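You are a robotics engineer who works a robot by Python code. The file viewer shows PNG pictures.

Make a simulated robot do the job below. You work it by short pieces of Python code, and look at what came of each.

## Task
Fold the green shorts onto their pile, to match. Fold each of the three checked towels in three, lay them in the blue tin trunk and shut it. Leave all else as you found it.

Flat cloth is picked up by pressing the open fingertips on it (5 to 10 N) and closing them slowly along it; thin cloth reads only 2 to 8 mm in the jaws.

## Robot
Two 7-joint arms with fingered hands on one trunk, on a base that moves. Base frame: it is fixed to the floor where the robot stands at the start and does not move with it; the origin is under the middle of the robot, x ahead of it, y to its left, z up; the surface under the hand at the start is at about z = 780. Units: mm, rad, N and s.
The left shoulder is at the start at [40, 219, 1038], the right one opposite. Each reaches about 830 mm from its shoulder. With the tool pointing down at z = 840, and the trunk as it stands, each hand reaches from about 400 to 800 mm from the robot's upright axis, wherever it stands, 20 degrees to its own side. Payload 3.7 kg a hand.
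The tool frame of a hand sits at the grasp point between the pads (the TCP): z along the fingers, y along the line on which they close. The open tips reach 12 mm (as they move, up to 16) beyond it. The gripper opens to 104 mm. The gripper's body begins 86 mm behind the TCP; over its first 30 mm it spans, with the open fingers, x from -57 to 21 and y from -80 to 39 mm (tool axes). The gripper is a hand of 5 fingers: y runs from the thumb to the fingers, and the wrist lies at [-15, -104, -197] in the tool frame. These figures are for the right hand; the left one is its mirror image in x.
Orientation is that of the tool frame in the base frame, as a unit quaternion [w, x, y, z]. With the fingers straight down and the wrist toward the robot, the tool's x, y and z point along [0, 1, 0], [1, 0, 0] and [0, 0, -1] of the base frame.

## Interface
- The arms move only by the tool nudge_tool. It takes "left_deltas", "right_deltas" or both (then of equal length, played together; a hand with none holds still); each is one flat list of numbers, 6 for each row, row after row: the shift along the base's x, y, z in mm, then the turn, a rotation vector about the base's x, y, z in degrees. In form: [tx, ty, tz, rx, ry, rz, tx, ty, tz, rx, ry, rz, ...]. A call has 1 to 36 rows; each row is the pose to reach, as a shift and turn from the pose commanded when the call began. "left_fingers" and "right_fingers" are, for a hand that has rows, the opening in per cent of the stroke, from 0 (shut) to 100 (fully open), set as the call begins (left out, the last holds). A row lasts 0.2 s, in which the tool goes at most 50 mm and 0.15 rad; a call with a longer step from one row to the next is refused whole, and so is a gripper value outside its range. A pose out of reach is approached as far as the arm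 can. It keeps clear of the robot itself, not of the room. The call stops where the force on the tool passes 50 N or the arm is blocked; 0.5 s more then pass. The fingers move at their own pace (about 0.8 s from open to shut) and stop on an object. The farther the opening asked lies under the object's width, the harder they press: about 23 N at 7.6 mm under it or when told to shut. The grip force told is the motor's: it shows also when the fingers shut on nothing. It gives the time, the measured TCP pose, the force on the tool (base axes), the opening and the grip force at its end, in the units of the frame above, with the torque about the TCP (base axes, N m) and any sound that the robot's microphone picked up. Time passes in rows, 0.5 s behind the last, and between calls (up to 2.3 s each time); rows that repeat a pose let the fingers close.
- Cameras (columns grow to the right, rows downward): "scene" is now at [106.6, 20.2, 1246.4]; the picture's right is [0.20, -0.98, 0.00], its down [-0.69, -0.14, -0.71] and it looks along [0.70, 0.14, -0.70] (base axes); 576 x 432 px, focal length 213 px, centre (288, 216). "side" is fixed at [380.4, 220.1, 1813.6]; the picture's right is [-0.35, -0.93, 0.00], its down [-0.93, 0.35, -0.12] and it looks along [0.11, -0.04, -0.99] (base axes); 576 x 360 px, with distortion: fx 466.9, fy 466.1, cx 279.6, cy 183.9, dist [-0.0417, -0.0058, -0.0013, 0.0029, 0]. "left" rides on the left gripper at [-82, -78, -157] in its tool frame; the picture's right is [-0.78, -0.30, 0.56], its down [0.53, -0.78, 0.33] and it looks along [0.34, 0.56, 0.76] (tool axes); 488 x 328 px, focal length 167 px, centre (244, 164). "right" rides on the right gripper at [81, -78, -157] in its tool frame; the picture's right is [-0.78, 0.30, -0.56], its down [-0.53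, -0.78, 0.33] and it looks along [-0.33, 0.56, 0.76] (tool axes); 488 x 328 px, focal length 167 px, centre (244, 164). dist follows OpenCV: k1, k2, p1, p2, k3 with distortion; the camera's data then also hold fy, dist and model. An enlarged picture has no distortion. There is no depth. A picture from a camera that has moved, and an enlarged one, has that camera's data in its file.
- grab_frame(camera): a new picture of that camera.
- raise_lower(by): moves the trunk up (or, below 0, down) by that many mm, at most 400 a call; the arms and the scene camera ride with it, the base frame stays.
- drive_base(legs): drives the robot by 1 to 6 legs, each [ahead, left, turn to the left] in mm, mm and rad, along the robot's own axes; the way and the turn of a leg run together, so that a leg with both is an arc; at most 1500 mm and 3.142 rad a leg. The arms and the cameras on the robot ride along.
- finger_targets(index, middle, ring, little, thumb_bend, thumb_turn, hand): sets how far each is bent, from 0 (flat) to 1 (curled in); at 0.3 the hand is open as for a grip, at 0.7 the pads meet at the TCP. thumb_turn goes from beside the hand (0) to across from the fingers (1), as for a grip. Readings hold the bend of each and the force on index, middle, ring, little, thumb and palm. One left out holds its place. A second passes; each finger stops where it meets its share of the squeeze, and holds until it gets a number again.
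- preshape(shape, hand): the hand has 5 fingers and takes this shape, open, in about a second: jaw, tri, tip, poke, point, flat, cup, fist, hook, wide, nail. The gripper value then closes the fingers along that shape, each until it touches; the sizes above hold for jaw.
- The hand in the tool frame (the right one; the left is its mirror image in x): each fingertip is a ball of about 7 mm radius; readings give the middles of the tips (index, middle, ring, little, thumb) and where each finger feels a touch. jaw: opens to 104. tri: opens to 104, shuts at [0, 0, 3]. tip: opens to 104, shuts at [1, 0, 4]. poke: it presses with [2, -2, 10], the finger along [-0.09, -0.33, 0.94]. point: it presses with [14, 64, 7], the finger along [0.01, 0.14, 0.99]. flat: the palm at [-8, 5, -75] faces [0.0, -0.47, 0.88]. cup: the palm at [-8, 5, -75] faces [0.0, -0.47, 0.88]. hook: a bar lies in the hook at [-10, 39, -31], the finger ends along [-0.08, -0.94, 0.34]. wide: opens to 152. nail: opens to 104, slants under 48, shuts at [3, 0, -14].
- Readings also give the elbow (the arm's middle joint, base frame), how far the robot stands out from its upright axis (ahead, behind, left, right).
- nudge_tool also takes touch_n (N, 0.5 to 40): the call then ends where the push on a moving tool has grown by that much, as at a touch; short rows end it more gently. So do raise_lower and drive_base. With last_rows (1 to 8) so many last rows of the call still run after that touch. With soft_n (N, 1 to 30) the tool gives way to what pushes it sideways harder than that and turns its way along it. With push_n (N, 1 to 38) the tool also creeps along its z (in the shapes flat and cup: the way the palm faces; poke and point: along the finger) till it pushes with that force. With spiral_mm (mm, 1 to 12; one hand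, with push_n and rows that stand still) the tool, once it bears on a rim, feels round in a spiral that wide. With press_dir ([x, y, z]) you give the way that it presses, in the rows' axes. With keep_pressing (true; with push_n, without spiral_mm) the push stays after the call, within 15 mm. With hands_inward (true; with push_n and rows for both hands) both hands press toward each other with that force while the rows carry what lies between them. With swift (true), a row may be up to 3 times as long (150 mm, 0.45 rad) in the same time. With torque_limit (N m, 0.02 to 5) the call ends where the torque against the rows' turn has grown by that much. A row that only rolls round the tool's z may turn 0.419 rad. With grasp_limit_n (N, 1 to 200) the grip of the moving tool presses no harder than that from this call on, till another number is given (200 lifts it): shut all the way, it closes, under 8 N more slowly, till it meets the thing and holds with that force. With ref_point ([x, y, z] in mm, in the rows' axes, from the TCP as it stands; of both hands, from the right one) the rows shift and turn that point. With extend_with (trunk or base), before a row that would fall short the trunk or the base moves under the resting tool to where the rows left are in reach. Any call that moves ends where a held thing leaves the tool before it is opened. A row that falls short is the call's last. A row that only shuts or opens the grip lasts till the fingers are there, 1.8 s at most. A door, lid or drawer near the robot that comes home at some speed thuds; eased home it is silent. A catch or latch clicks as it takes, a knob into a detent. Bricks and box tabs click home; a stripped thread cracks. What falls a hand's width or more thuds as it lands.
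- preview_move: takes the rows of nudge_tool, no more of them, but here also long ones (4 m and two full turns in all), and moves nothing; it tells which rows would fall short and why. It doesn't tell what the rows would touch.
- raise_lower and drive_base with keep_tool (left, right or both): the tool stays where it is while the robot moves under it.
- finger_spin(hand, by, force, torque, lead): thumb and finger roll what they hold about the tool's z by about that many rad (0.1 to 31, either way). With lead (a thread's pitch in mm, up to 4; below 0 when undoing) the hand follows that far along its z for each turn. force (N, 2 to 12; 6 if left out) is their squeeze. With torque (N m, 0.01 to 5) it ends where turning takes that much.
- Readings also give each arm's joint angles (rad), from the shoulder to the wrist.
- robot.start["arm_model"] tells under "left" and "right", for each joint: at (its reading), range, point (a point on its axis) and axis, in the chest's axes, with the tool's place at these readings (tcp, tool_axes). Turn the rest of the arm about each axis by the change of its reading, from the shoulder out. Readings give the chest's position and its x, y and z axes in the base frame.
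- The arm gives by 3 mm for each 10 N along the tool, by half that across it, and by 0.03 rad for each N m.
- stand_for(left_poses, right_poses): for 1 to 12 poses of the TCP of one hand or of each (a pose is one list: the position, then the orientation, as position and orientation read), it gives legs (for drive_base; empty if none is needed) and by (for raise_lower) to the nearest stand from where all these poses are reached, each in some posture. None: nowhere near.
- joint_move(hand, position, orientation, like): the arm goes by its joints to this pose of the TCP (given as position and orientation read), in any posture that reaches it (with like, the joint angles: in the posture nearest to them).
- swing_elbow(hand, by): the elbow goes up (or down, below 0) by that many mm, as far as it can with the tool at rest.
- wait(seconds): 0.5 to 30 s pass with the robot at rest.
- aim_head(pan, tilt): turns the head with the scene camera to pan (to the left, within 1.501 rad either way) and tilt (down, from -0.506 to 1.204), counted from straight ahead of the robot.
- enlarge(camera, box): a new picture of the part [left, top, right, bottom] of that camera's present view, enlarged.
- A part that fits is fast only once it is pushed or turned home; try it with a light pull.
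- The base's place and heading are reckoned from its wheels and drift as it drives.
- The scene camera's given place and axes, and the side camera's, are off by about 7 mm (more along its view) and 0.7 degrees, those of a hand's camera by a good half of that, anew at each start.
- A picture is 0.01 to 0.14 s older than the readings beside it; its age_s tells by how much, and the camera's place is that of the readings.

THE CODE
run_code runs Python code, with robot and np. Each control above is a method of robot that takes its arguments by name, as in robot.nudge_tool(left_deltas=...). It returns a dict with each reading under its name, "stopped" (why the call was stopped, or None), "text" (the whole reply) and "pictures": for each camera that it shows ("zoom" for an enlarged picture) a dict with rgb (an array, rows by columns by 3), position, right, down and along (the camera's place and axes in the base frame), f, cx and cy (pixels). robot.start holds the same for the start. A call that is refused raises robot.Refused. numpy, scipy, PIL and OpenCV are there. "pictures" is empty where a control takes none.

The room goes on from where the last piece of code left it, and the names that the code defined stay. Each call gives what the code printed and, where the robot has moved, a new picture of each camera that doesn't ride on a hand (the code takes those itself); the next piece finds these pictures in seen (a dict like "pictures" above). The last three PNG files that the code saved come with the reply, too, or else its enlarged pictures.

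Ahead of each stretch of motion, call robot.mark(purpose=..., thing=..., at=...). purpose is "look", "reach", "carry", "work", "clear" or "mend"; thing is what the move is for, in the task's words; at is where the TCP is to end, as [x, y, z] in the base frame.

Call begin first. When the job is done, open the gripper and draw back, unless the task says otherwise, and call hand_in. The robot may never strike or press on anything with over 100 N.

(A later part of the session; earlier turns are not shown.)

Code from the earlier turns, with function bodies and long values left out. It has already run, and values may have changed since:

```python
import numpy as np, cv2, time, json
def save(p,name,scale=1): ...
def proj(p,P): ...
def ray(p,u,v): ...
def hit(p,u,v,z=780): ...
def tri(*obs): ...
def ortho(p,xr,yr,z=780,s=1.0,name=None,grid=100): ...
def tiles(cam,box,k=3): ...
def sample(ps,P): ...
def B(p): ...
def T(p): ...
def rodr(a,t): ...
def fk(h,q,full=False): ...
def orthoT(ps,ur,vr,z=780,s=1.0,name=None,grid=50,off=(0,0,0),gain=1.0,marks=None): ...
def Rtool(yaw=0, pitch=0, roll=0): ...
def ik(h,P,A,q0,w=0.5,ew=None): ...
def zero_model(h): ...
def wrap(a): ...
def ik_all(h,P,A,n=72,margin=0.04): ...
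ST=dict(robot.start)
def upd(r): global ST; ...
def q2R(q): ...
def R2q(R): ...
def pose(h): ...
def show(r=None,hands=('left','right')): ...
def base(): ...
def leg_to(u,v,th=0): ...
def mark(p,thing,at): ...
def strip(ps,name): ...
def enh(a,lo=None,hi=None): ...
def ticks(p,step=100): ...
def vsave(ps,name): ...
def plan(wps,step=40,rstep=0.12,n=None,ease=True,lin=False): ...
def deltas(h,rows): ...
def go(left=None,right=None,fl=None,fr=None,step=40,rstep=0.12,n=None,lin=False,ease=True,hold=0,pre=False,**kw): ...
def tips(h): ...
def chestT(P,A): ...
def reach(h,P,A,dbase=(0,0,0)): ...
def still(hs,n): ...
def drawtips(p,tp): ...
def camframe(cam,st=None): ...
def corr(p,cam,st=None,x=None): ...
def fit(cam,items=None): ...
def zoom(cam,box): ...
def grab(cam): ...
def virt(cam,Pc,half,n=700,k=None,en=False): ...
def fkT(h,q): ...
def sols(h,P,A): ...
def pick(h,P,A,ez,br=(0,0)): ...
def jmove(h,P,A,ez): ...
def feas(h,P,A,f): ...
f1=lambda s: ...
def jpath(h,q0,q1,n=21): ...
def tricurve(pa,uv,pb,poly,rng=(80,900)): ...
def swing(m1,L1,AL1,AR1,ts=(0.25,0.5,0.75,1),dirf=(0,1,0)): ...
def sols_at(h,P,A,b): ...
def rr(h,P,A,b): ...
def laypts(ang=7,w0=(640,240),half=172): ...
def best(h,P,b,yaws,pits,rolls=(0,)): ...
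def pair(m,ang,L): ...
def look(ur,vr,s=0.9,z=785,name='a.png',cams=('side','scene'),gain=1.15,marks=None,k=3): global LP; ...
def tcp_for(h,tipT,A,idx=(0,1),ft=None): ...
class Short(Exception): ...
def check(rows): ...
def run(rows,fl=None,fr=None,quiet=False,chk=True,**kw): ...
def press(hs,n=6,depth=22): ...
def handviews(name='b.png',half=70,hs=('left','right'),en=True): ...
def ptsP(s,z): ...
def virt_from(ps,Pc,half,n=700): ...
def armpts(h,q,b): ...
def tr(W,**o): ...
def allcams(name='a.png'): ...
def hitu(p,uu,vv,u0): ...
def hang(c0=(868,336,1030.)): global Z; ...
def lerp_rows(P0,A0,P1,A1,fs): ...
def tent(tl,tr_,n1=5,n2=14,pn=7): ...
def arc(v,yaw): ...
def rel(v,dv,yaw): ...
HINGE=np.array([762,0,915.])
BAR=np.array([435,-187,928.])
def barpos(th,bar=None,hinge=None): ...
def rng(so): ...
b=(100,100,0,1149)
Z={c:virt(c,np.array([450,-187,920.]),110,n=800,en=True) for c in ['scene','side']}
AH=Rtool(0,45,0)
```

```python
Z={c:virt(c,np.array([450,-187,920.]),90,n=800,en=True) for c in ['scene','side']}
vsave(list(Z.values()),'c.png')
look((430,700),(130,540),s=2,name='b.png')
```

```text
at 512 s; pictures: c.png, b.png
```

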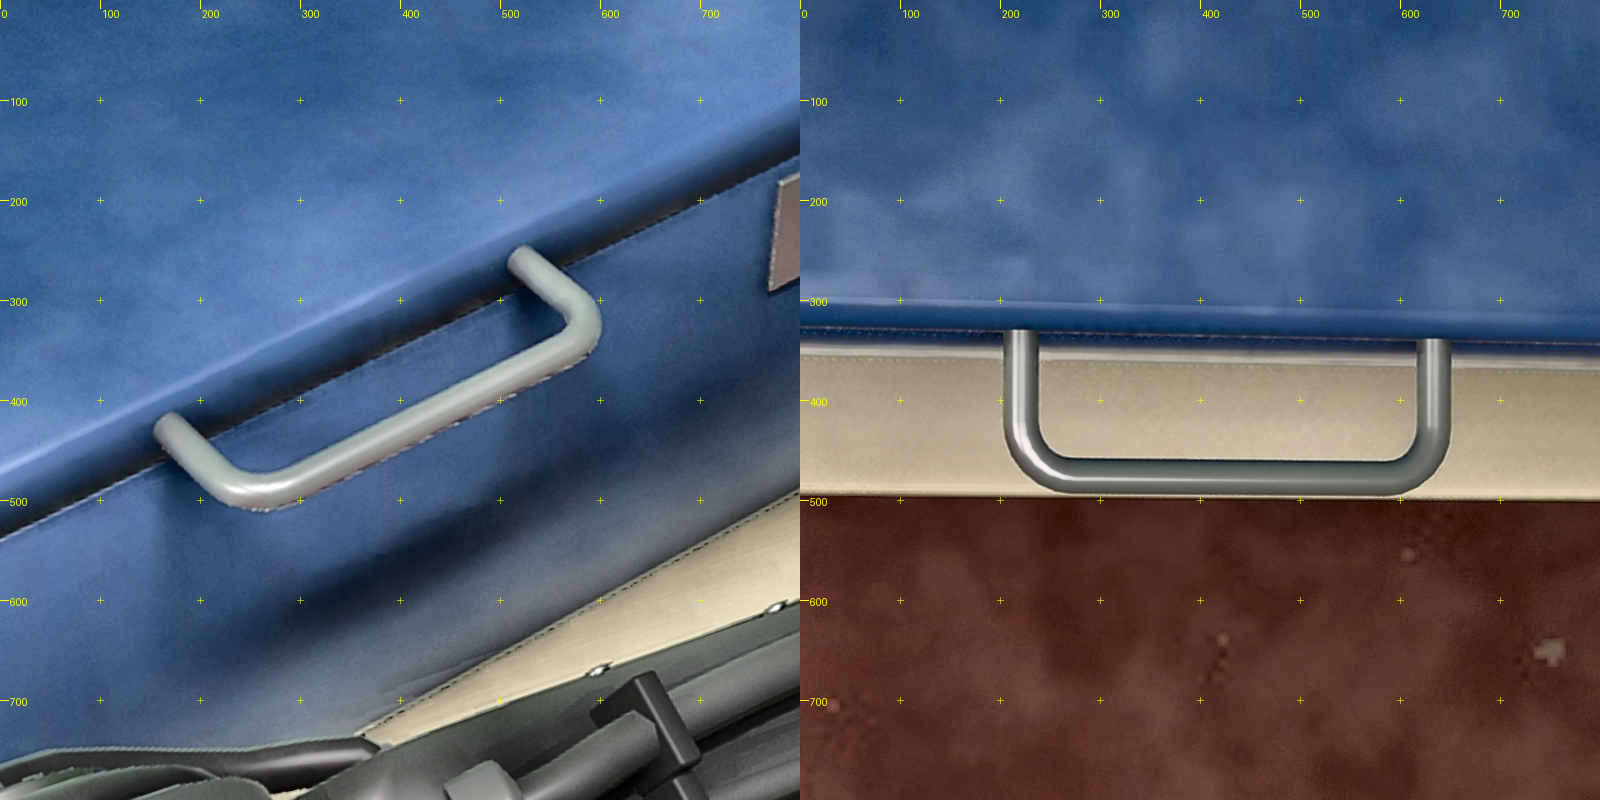

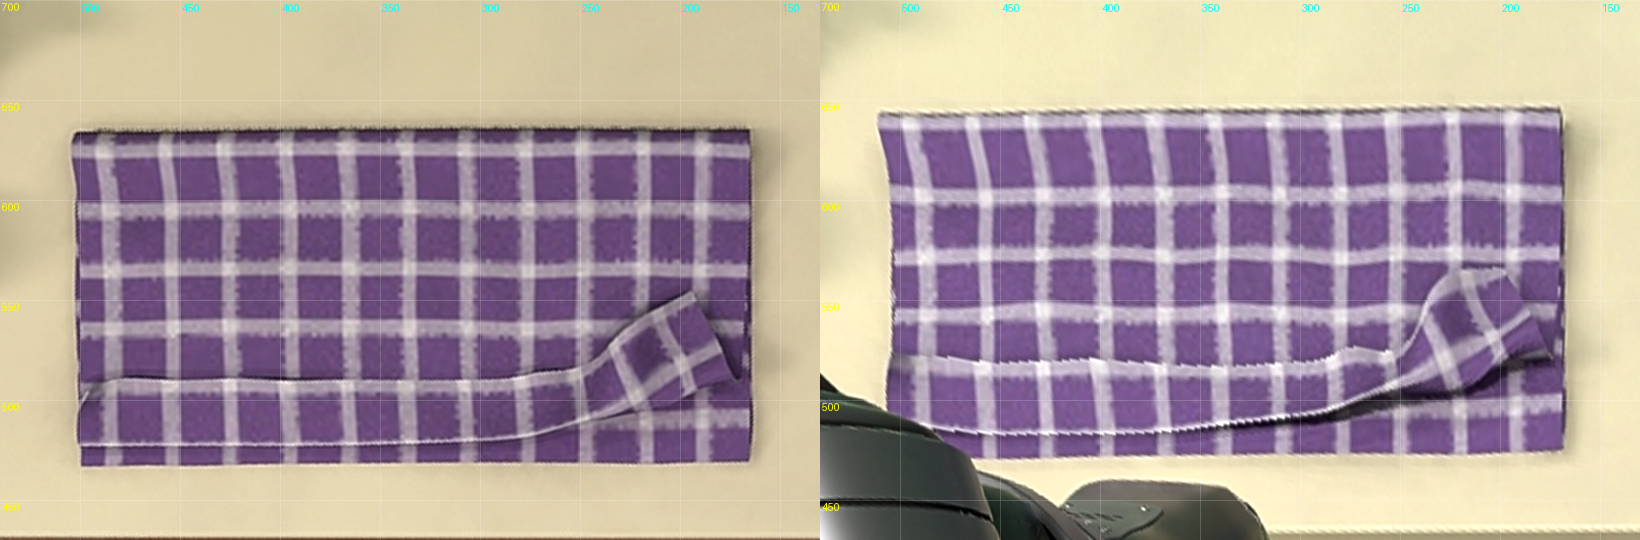

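```python
PA=pose('right')[0]
h1=tr(Z,scene=(166,425),side=(220,330));h2=tr(Z,scene=(521,258),side=(633,338))
print(tricurve(Z['side'],(427,477),Z['scene'],[(270,490),(570,342)],rng=(700,1100)))
AH=Rtool(0,42,0)
go(right=[((380,-50,915),Rtool(3,5,0)),((405,-140,945),Rtool(0,28,0)),((411,-178,954),AH)],fr=28,step=40,rstep=0.14)
Z={c:virt(c,np.array([440,-187,928.]),80,n=600,en=True) for c in ['scene','side','right']}
vsave([drawtips(p,tips('right')) for p in Z.values()],'c.png')
```

```text
[ 465. -138.  930.] [3.1, 3.1] from hand 265.0
[ 466. -237.  929.] [3.2, 3.2] from hand 342.0
(array([ 432.5, -188.9,  931.9]), np.float64(0.6))
right T [ 410.9 -178.3  954.3] z [ 0.66 -0.   -0.75] y [ 0.75 -0.    0.66] F [0.4 0.1 0.4] w 28.5 gf 0.1 ff [0.0, 0.1, 0.0, 0.0, 0.0, 0.0] el [  12. -405. 1113.] q [ 0.64  1.47 -1.1   2.36 -0.35 -0.9   1.74]
at 514 s; pictures: scene, side, c.png
```

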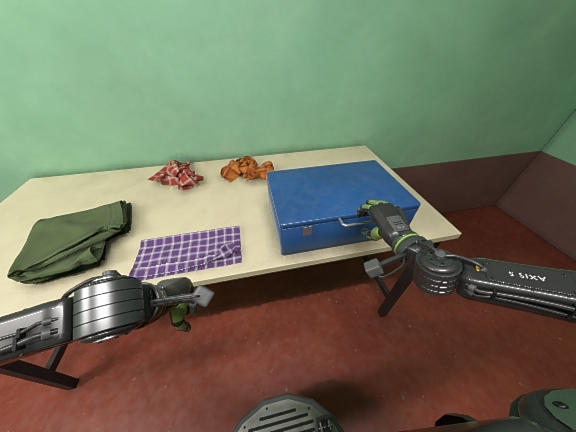

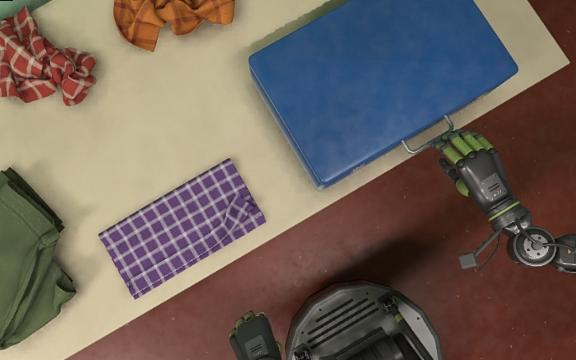

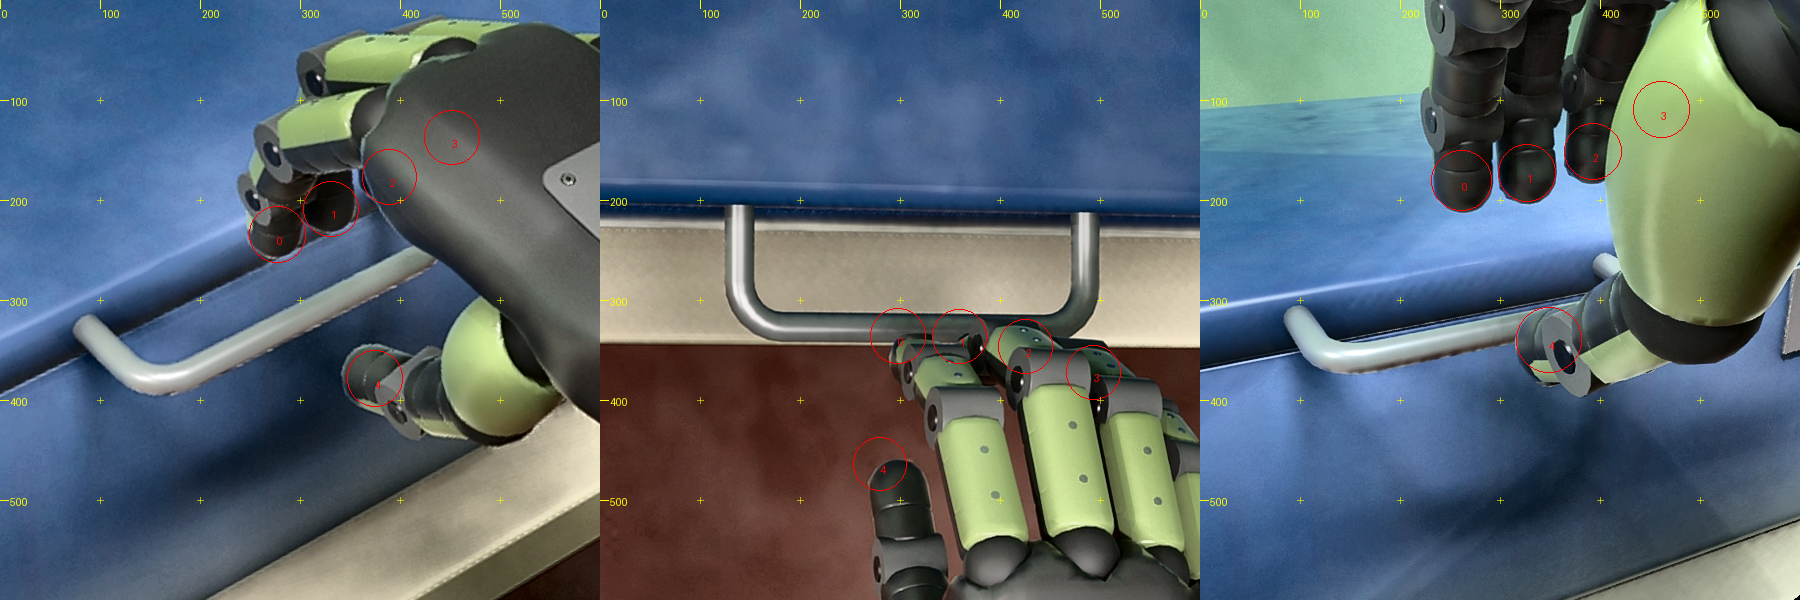

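```python
tr(Z,scene=(85,326),right=(96,318))
print(tricurve(Z['right'],(250,338),Z['scene'],[(165,378),(430,262)],rng=(100,400)))
print(tricurve(Z['right'],(300,329),Z['scene'],[(165,378),(430,262)],rng=(100,400)))
print(T(hit(Z['side'],310,327,930)).round(1), T(hit(Z['side'],292,486,tips('right')[4][2])).round(1),tips('right').round(1))
print(T(hit(Z['side'],140,205,930)).round(1),T(hit(Z['side'],485,212,930)).round(1))
upd(robot.swing_elbow(hand='right',by=-130));show(hands=('right',))
```

```text
[ 475. -140.  918.] [0.7, 0.7] from hand 272.0
(array([ 444. , -174. ,  917.8]), np.float64(1.4))
(array([ 442.7, -188.3,  918.1]), np.float64(3.6))
[ 432.8 -189.1  930. ] [ 390.7 -181.3  937. ] [[ 429.7 -172.1  964.9]
 [ 429.6 -189.2  964.9]
 [ 427.1 -206.   968.8]
 [ 420.5 -220.6  978.9]
 [ 396.5 -177.9  937. ]]
[ 464.4 -141.3  930. ] [ 464.4 -240.1  930. ]
right T [ 410.9 -179.   952.4] z [ 0.67 -0.   -0.74] y [ 0.74 -0.    0.67] F [0.  0.  0.2] w 28.5 gf 0.1 ff [0.1, 0.1, 0.0, 0.1, 0.0, 0.0] el [ -34. -363.  984.] q [-0.2   1.02 -0.05  2.36 -0.07 -0.78  1.08]
at 517 s; pictures: scene, side
```

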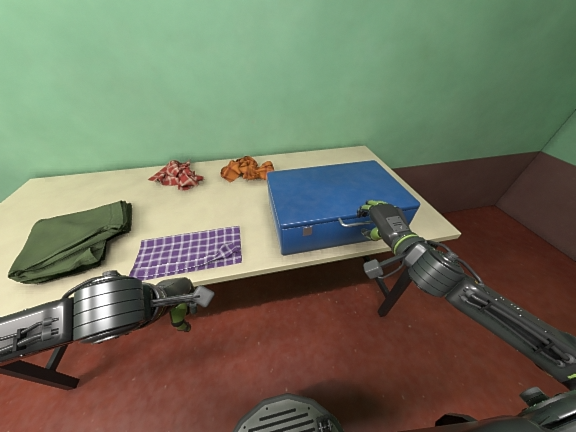

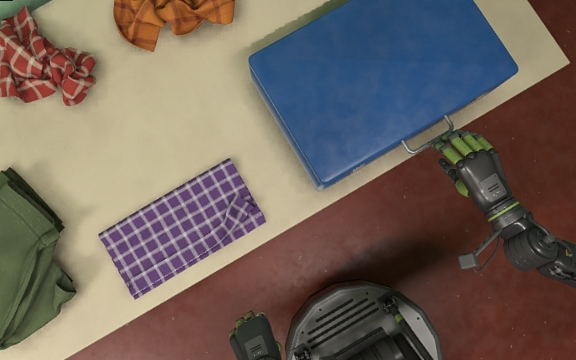

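```python
BAR=np.array([438.5,-179,921.5]);HINGE=np.array([767,0,910.])
def lidpose(th,p):
    A=Rtool(0,p,0);return (barpos(th)+A[:,2]*5,A)
mark('reach','handle of the blue tin trunk',lidpose(0,42)[0])
go(right=[lidpose(0,42)],fr=21,step=18,quiet=True)
V=virt('right',BAR,45,n=600,en=True)
run(still(['right'],2),fr=0,chk=False)
V2=virt('right',BAR,45,n=600,en=True);V3=virt('side',BAR,45,n=600,en=True)
vsave([V,V2,V3],'c.png');print(tips('right').round(1),ST['right_torque'])
```

```text
right T [ 444.8 -179.4  916.5] z [ 0.67 -0.01 -0.75] y [0.75 0.   0.67] F [4.  1.2 0.2] w 1.3 gf 23.2 ff [9.9, 3.8, 3.4, 6.7, 19.5, 0.1] el [ -16. -344.  958.] q [-0.08  0.92 -0.18  2.19 -0.13 -0.7   1.03]
[[ 449.8 -172.2  916.9]
 [ 448.7 -189.4  916.1]
 [ 450.7 -206.7  920.1]
 [ 440.2 -221.7  928.9]
 [ 440.2 -177.8  909.7]] [-0.32, -0.07, 0.11]
at 520 s; pictures: scene, side, c.png
```

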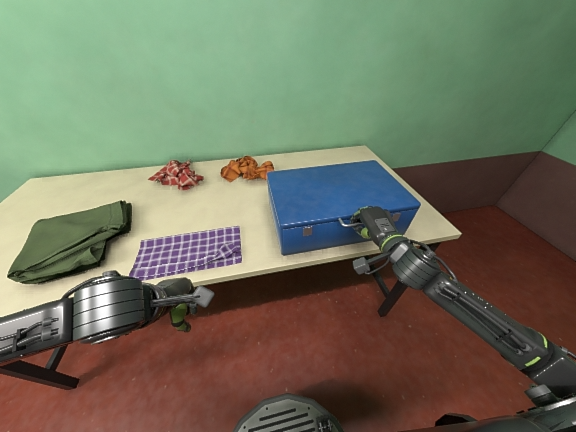

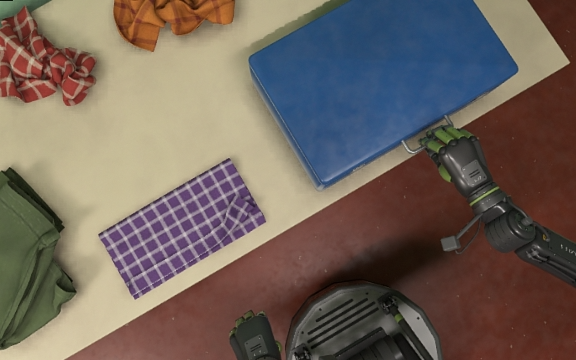

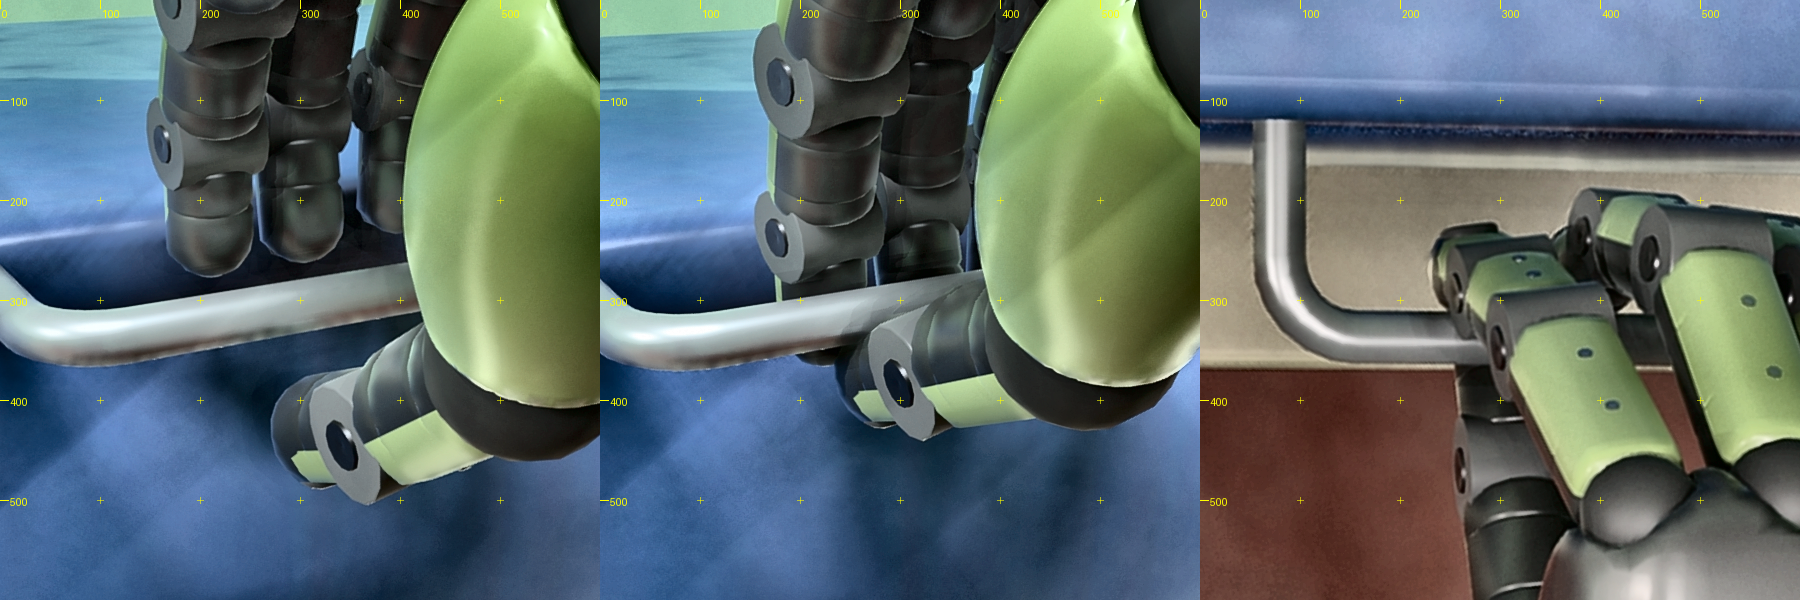

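```python
def lidpose(th,p,off=10):
    A=Rtool(0,p,0);return (barpos(th)+A[:,2]*off,A)
mark('work','lid of the blue tin trunk',lidpose(30,40)[0])
go(right=[lidpose(t,42-t/15) for t in (6,12,18,24,30)],step=24)
print(ST['right_torque'])
Z={c:virt(c,np.array([720,20,915.]),110,n=800,en=True) for c in ['scene','side']}
vsave(list(Z.values()),'c.png')
```

```text
right T [ 492.1 -178.8 1078.2] z [ 0.64  0.   -0.77] y [0.77 0.01 0.64] F [ 1.9 -0.1 -4.7] w 0.0 gf 22.8 ff [8.0, 1.9, 4.5, 12.7, 20.1, 0.0] el [  88. -362. 1027.] q [ 0.6   1.05 -0.33  2.16  0.47 -1.04  0.78]
[-0.47, -0.07, 0.22]
at 522 s; pictures: scene, side, c.png
```

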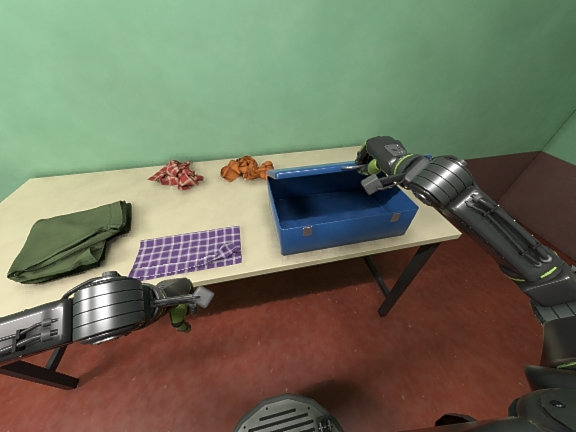

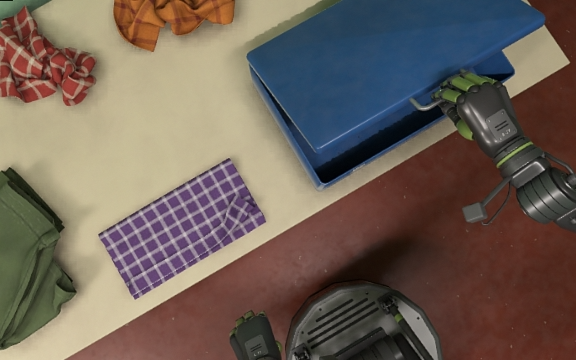

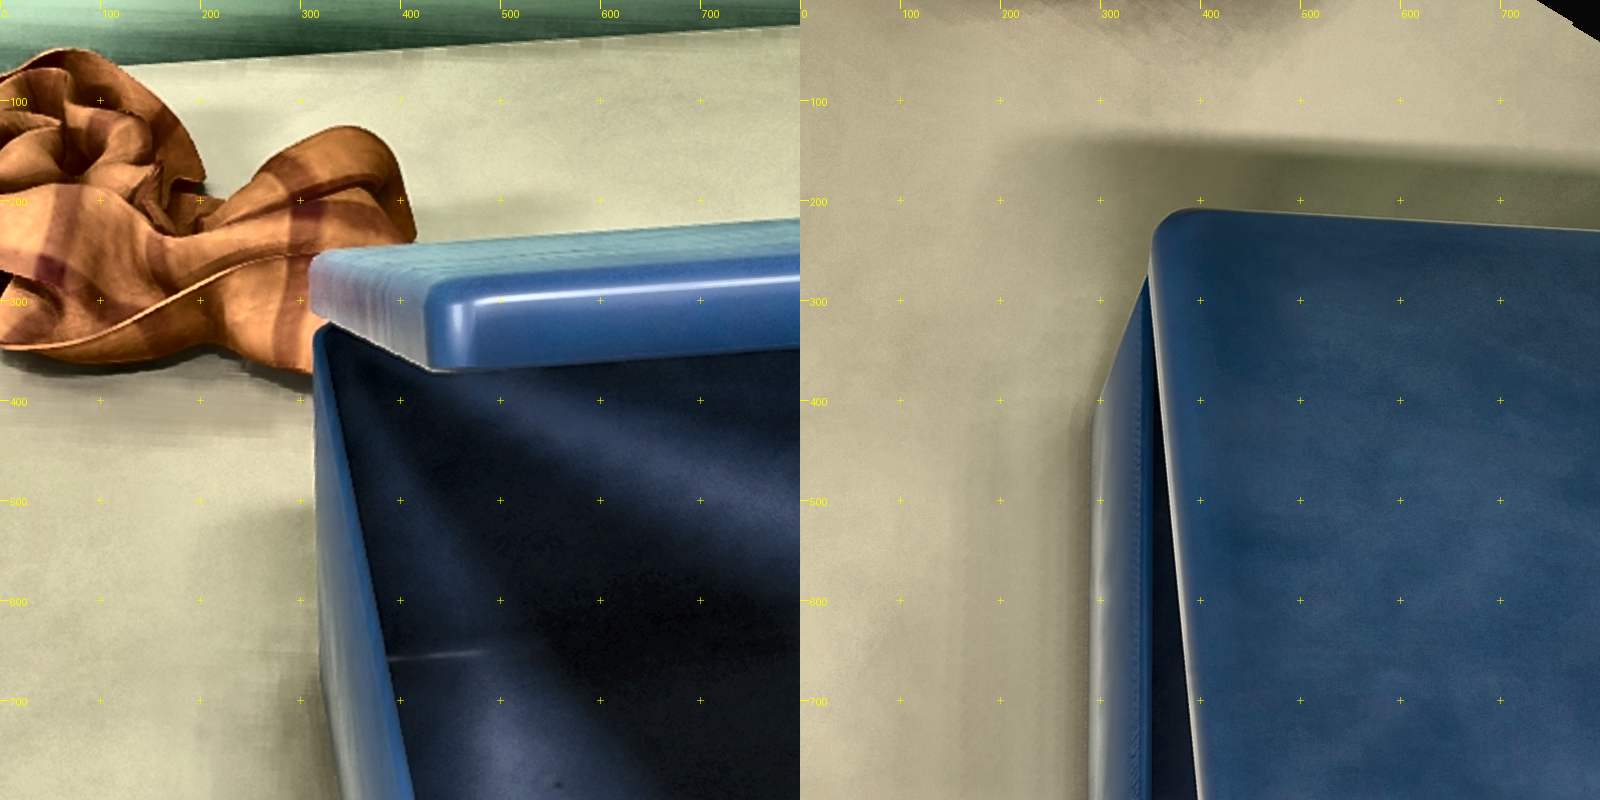

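```python
HINGE=np.array([767,0,909.])
mark('work','lid of the blue tin trunk',lidpose(76,36)[0])
go(right=[lidpose(t,40-(t-30)/11,9.5) for t in (38,46,54,62,70,76)],step=26)
print(ST['right_torque'])
```

```text
right T [ 705.4 -177.  1226.7] z [ 0.59  0.01 -0.8 ] y [ 0.8  -0.    0.59] F [-1.4 -0.4  2.1] w 0.0 gf 23.1 ff [0.0, 0.1, 0.1, 11.6, 25.8, 0.0] el [ 271. -225. 1151.] q [ 1.51  0.46 -0.58  0.96  0.62 -0.99  0.18]
[-0.41, -0.04, 0.26]
at 525 s; pictures: scene, side
```

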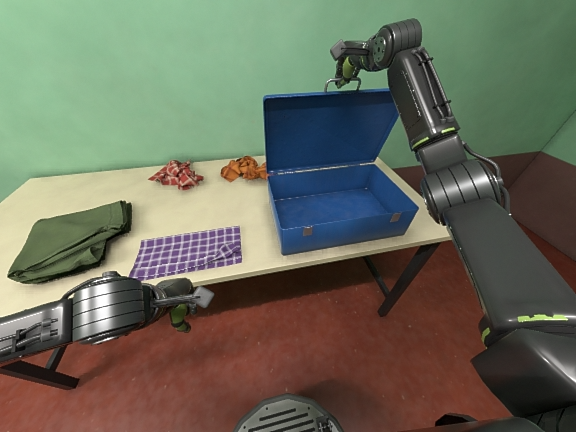

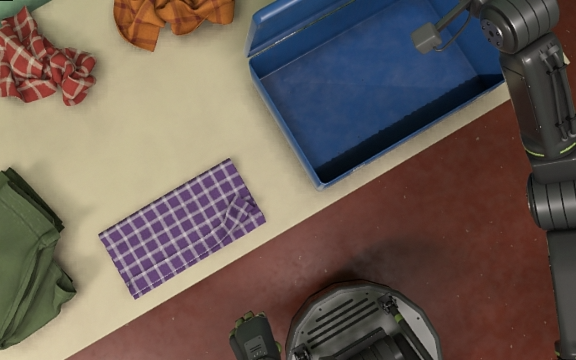

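```python
upd(robot.drive_base(legs=[[160,0,0]],keep_tool='right'));print(base());show()
mark('work','lid of the blue tin trunk',lidpose(105,34)[0])
go(right=[lidpose(t,35,9.5) for t in (82,88,93)],step=20)
print(ST['right_torque'])
rows=plan({'right':[lidpose(t,35,9.5) for t in (97,101,105,109,113)]},step=5,ease=False)
r=run(rows,touch_n=4)
print(r['stopped']);print(ST['right_torque'])
P=pose('right')[0]-pose('right')[1][:,2]*9;print('angle',np.degrees(np.arctan2(P[2]-HINGE[2],HINGE[0]-P[0]))-2.2)
```

```text
(array([ 99.6, 129.6]), 0.001, 1146.6)
left T [437.8 277.7 884.7] z [-0.17  0.01 -0.99] y [ 0.98 -0.05 -0.17] F [-0.7  0.2  0.2] w 22.2 gf 0.0 ff [0.0, 0.0, 0.0, 0.1, 0.2, 0.0] el [ 330.  587. 1062.] q [ 1.12  0.91 -1.32  2.47  0.84 -1.65  1.41]
right T [ 707.2 -176.5 1225.9] z [ 0.59  0.01 -0.81] y [ 0.81 -0.01  0.59] F [-0.8  0.7  1.1] w 0.0 gf 23.2 ff [1.6, 0.0, 0.5, 7.8, 0.0, 0.0] el [ 361. -313. 1097.] q [ 1.27  0.81 -0.48  1.77  0.71 -1.38  0.49]
right T [ 803.4 -177.9 1227.7] z [ 0.57  0.   -0.82] y [ 0.82 -0.    0.57] F [ 1.1  0.7 -1.3] w 0.0 gf 23.2 ff [1.6, 0.0, 0.1, 1.4, 0.7, 0.1] el [ 405. -260. 1124.] q [ 1.42  0.61 -0.56  1.32  0.65 -1.2   0.31]
[0.04, -0.02, 0.05]
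right T [ 866.6 -180.8 1215.5] z [ 0.58 -0.   -0.82] y [ 0.82 -0.    0.58] F [-1.6 -0.7 -3. ] w 0.0 gf 22.7 ff [0.0, 0.0, 0.0, 0.0, 3.2, 0.0] el [ 427. -225. 1146.] q [ 1.5   0.47 -0.59  0.95  0.63 -1.    0.18]
stopped in row 15 (right hand): the force on the tool changed by as much as was asked; the commanded pose now lies on the row's line, as far along as the tool got
[0.03, -0.02, 0.02]
angle 104.54744466144949
at 534 s; pictures: scene, side
```

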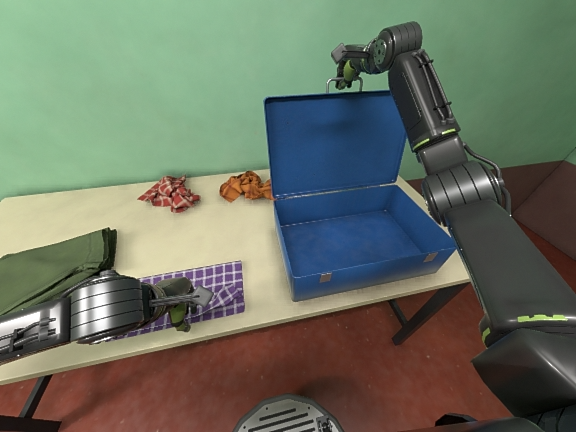

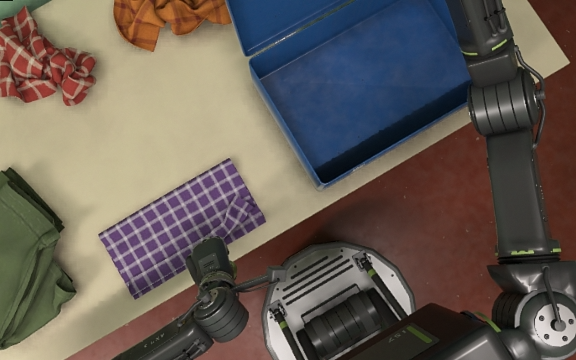

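```python
P,A=pose('right');t_=np.array([0.95,0,-0.31]);rad=np.array([0.29,0,0.96])
rows={'right':[(P-rad*1.5+t_*2,A)]+[(P-rad*(1.5+0.0016*(4*i)**2)+t_*(2+4*i),A) for i in range(1,9)]}
r=run(rows,touch_n=3.5);print(r['stopped'])
P=pose('right')[0]-pose('right')[1][:,2]*9;print('angle',np.degrees(np.arctan2(P[2]-HINGE[2],HINGE[0]-P[0]))-2.2)
```

```text
right T [ 874.2 -179.6 1211. ] z [ 0.58  0.   -0.82] y [0.82 0.01 0.58] F [-1.  -0.3 -2.8] w 0.0 gf 23.4 ff [0.1, 0.0, 0.0, 0.1, 3.3, 0.0] el [ 433. -219. 1149.] q [ 1.51  0.45 -0.59  0.9   0.63 -0.97  0.15]
stopped in row 5 (right hand): the force on the tool changed by as much as was asked; the commanded pose now lies on the row's line, as far along as the tool got
angle 106.0567343138011
at 536 s; pictures: scene, side
```

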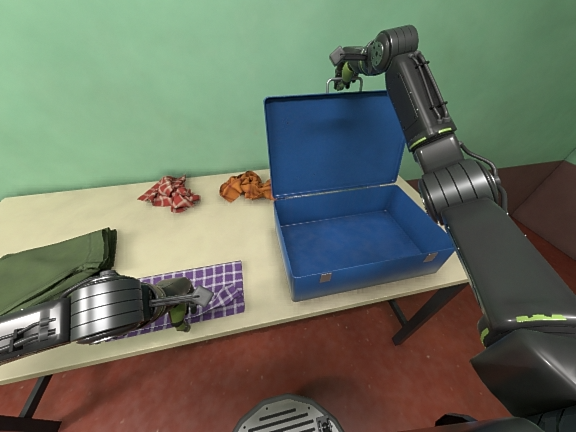

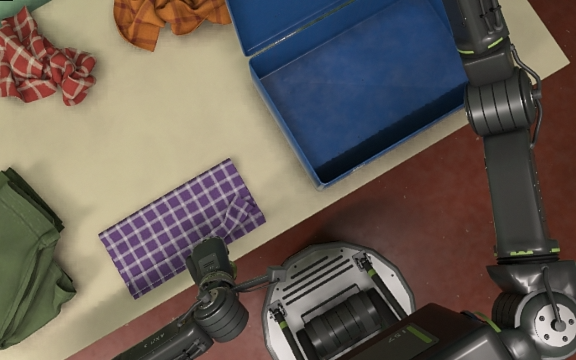

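```python
mark('clear','lid of the blue tin trunk',(835,-178,1262))
P,A=pose('right')
run({'right':[(P+[-3,0,0],A),(P+[-4,0,1],A),(P+[-16,0,18],A),(P+[-38,0,48],A)]},fr=30,quiet=True)
upd(robot.aim_head(pan=0.3,tilt=0.85))
mark('reach','folded purple towel',(618,198,830))
Ap=Rtool(0,-7,0)
PL=pose('left')[0]
go(left=[((500,340,895),Rtool(-2,-9,0)),((590,440,890),Rtool(0,-8,0)),((618,470,828),Ap)],
   right=[((720,-70,1200),Rtool(8,22,0)),((630,150,960),Rtool(6,0,0)),((618,198,828),Ap)],fl=50,fr=50,step=45,pre=True) is None
```

```text
17 rows: every row is in reach
left fingertips at the last pose, as now bent (base frame): [[548.0, 565.0, 822.0], [546.0, 582.0, 822.0], [544.0, 598.0, 826.0], [545.0, 613.0, 837.0], [511.0, 564.0, 827.0]]
right fingertips at the last pose, as now bent (base frame): [[598.0, 308.0, 820.0], [600.0, 292.0, 820.0], [605.0, 275.0, 824.0], [610.0, 262.0, 836.0], [554.0, 295.0, 827.0]]
at 538 s; pictures: scene, side
```

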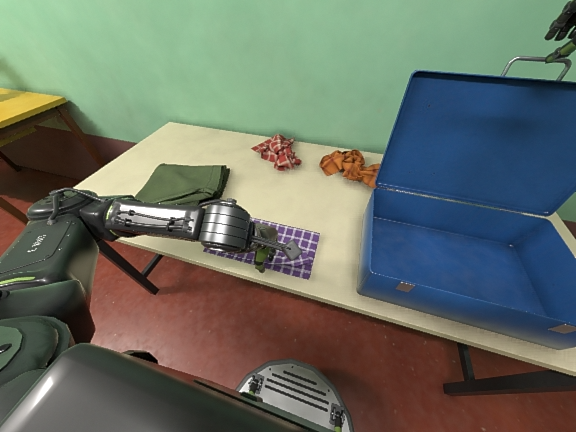

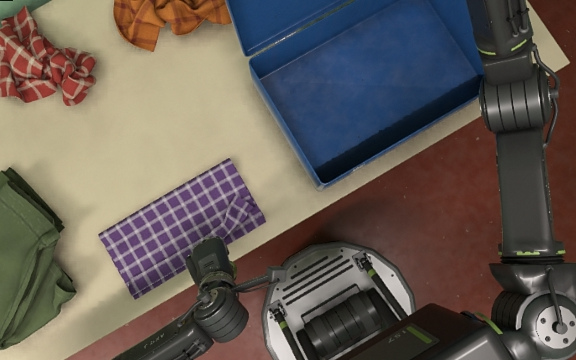

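```python
go(left=[((500,340,895),Rtool(-2,-9,0)),((590,440,890),Rtool(0,-8,0)),((618,470,828),Ap)],
   right=[((720,-70,1200),Rtool(8,22,0)),((630,150,960),Rtool(6,0,0)),((618,198,828),Ap)],fl=50,fr=50,step=45)
Z={'left':virt('left',np.array([620,460,790.]),70,n=800,en=True),'right':virt('right',np.array([620,208,790.]),70,n=800,en=True)}
vsave([drawtips(Z[h],tips(h)) for h in Z],'b.png')
look((430,700),(130,540),s=2,name='c.png',cams=('left','right'),z=790)
```

```text
left T [617.2 470.6 828.7] z [-0.12  0.   -0.99] y [ 0.99 -0.   -0.12] F [ 0.1 -0.8 -0.8] w 49.1 gf 0.0 ff [0.1, 0.0, 0.0, 0.1, 0.1, 0.0] el [ 282.  622. 1077.] q [ 1.05  1.11 -1.23  1.7   1.   -1.04  0.67]
right T [621.1 198.3 826.8] z [-0.12 -0.   -0.99] y [ 0.99  0.   -0.12] F [0.  0.2 1.5] w 50.6 gf 0.2 ff [0.0, 0.0, 0.0, 0.1, 0.0, 0.0] el [ 422.  -89. 1000.] q [ 1.07  0.05 -1.26  1.39  0.53 -1.53  1.18]
at 543 s; pictures: scene, side, b.png, c.png
```

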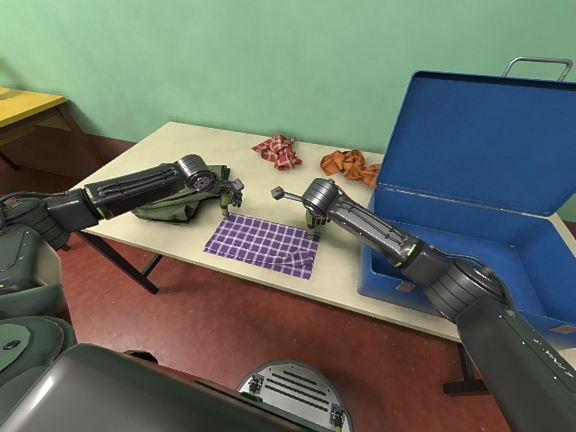

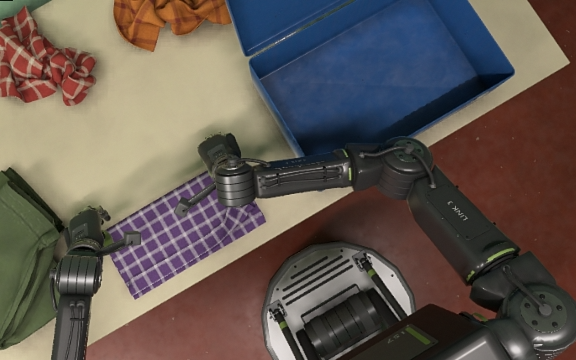

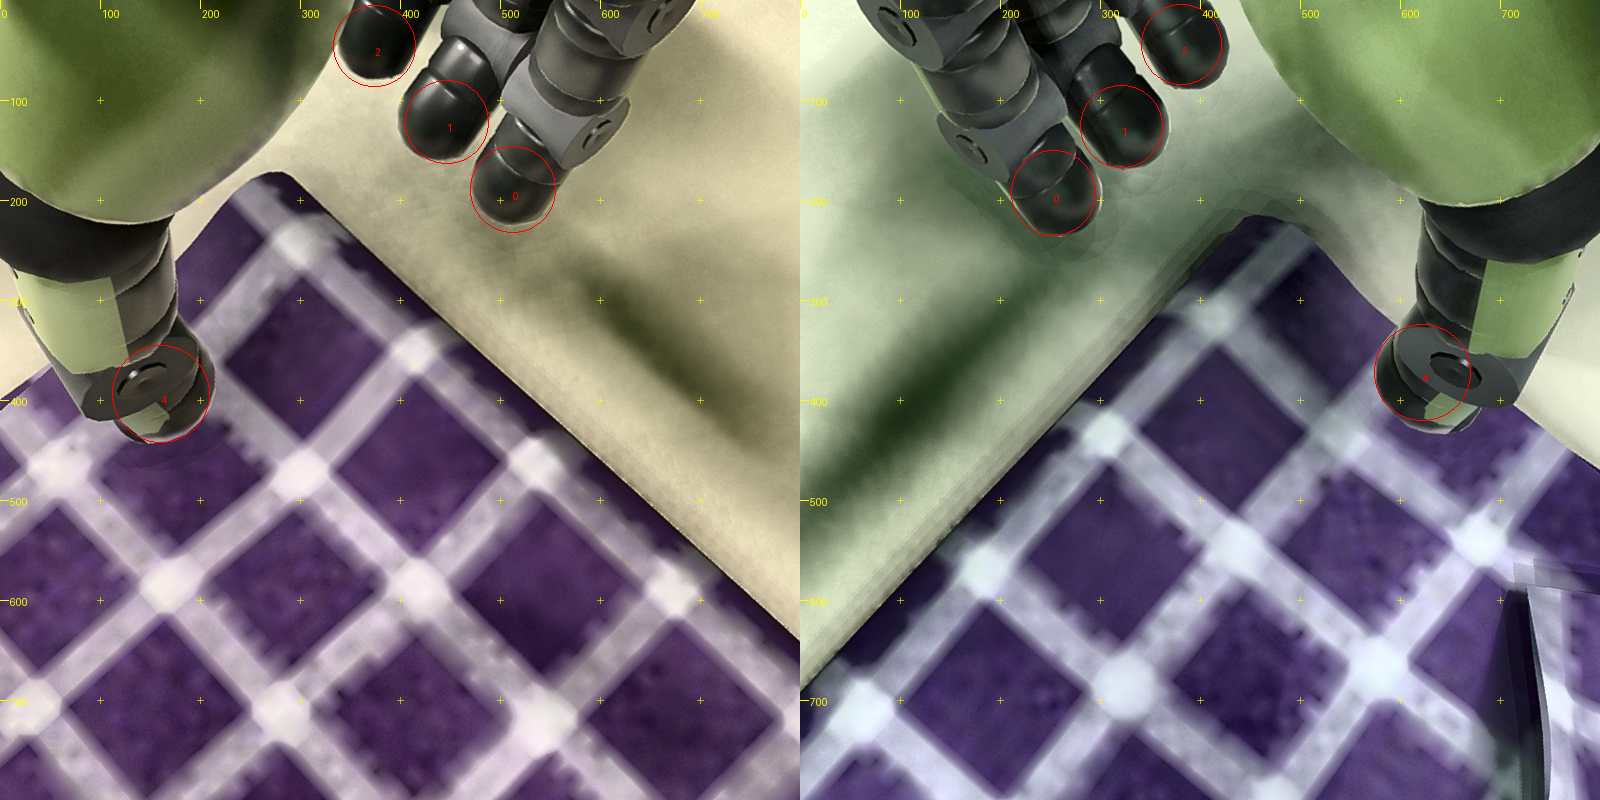

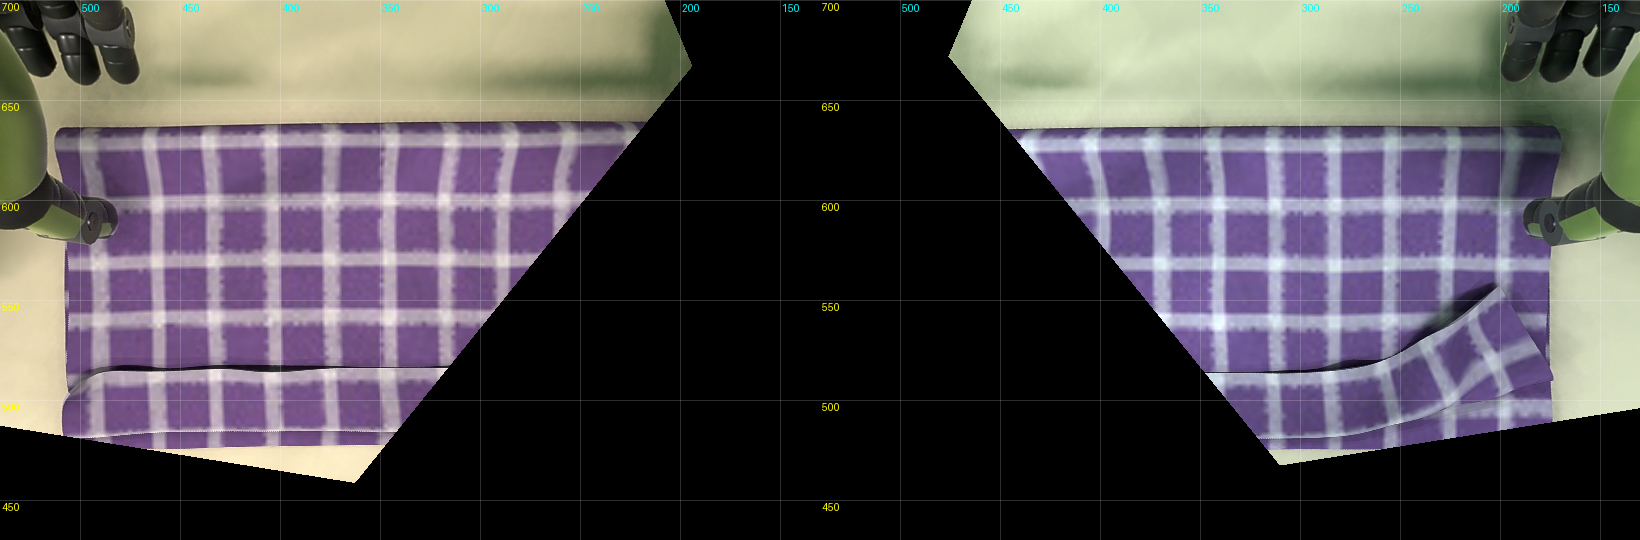

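```python
Ap=Rtool(0,-6,0)
go(left=[((613,470,811),Ap)],right=[((613,211,811),Ap)],n=2,quiet=True)
tent((np.array([613,470,806.]),Ap),(np.array([613,211,806.]),Ap),n1=5,n2=12)
handviews(name='b.png',half=60)
```

```text
{'left': array([611.6, 469.9, 796. ]), 'right': array([612.8, 210.6, 794. ])}
left T [611.5 470.  793. ] z [-0.1   0.   -0.99] y [ 0.99 -0.   -0.1 ] F [-0.2  1.3  7.4] w 0.0 gf 23.4 ff [1.2, 2.6, 0.1, 0.1, 0.0, 0.0] el [ 272.  622. 1061.] q [ 0.97  1.1  -1.25  1.69  0.93 -0.94  0.71]
right T [610.  211.4 794. ] z [-0.1   0.   -0.99] y [ 0.99  0.   -0.1 ] F [ 1.7 -0.8  6.6] w 7.9 gf 22.9 ff [0.0, 5.6, 0.0, 0.0, 0.1, 0.0] el [411. -75. 984.] q [ 1.01  0.01 -1.3   1.35  0.46 -1.48  1.23]
at 550 s; pictures: scene, side, b.png
```

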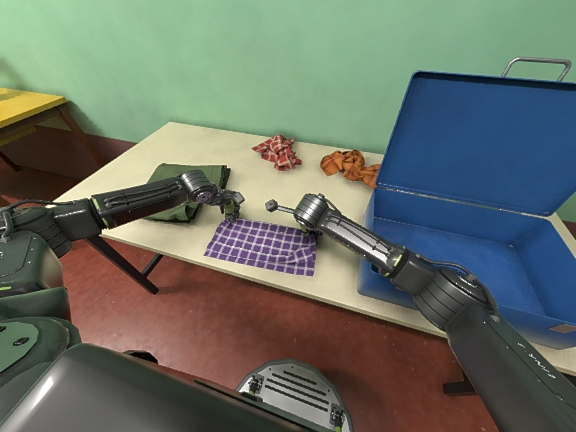

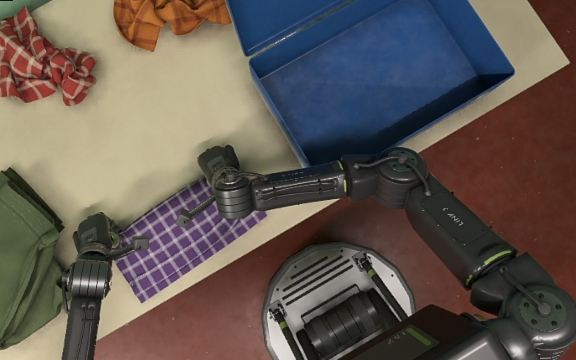

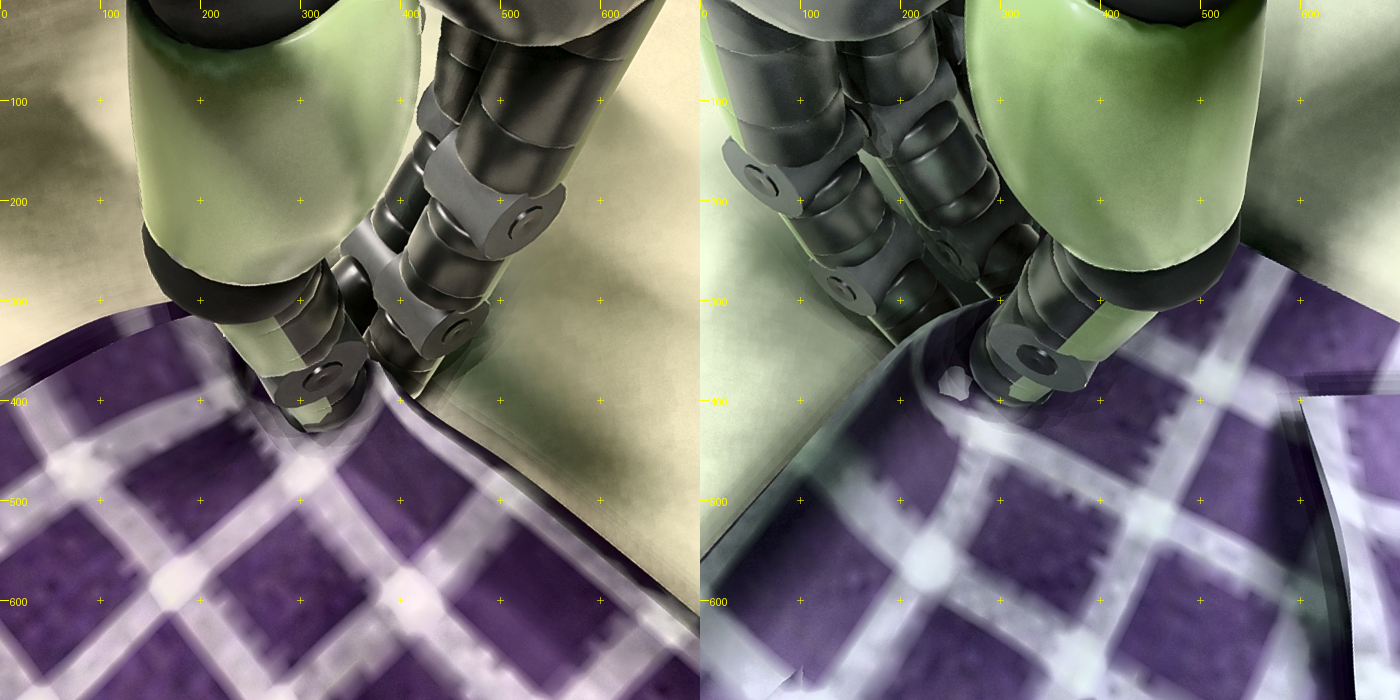

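```python
mark('carry','folded purple towel',(625,130,1135))
wl=[((600,469,860),Rtool(0,-4,0)),((595,455,1000),Rtool(0,5,0)),((625,388,1135),Rtool(0,18,0))]
wr=[((599,212,860),Rtool(0,-4,0)),((595,198,1000),Rtool(0,5,0)),((625,131,1135),Rtool(0,18,0))]
go(left=wl,right=wr,step=26)
Z={'scene':virt('scene',np.array([625,260,1040.]),200,n=800,k=2.5),'side':virt('side',np.array([625,260,1040.]),200,n=800,k=2.5)}
vsave(list(Z.values()),'c.png')
```

```text
left T [ 624.4  388.  1131.4] z [ 0.31 -0.   -0.95] y [0.95 0.   0.31] F [ 0.8 -0.4 -0.1] w 0.0 gf 23.1 ff [0.1, 0.1, 0.1, 0.1, 0.1, 0.0] el [ 317.  611. 1144.] q [ 1.5   1.03 -0.97  2.03  1.   -1.48  0.87]
right T [ 627.1  128.1 1130.8] z [ 0.31 -0.   -0.95] y [0.95 0.   0.31] F [-0.4  1.  -0.5] w 6.8 gf 23.3 ff [0.0, 0.0, 0.0, 0.0, 0.1, 0.0] el [ 441. -170. 1211.] q [ 1.76  0.31 -1.31  1.81  0.85 -1.71  1.35]
at 554 s; pictures: scene, side, c.png
```

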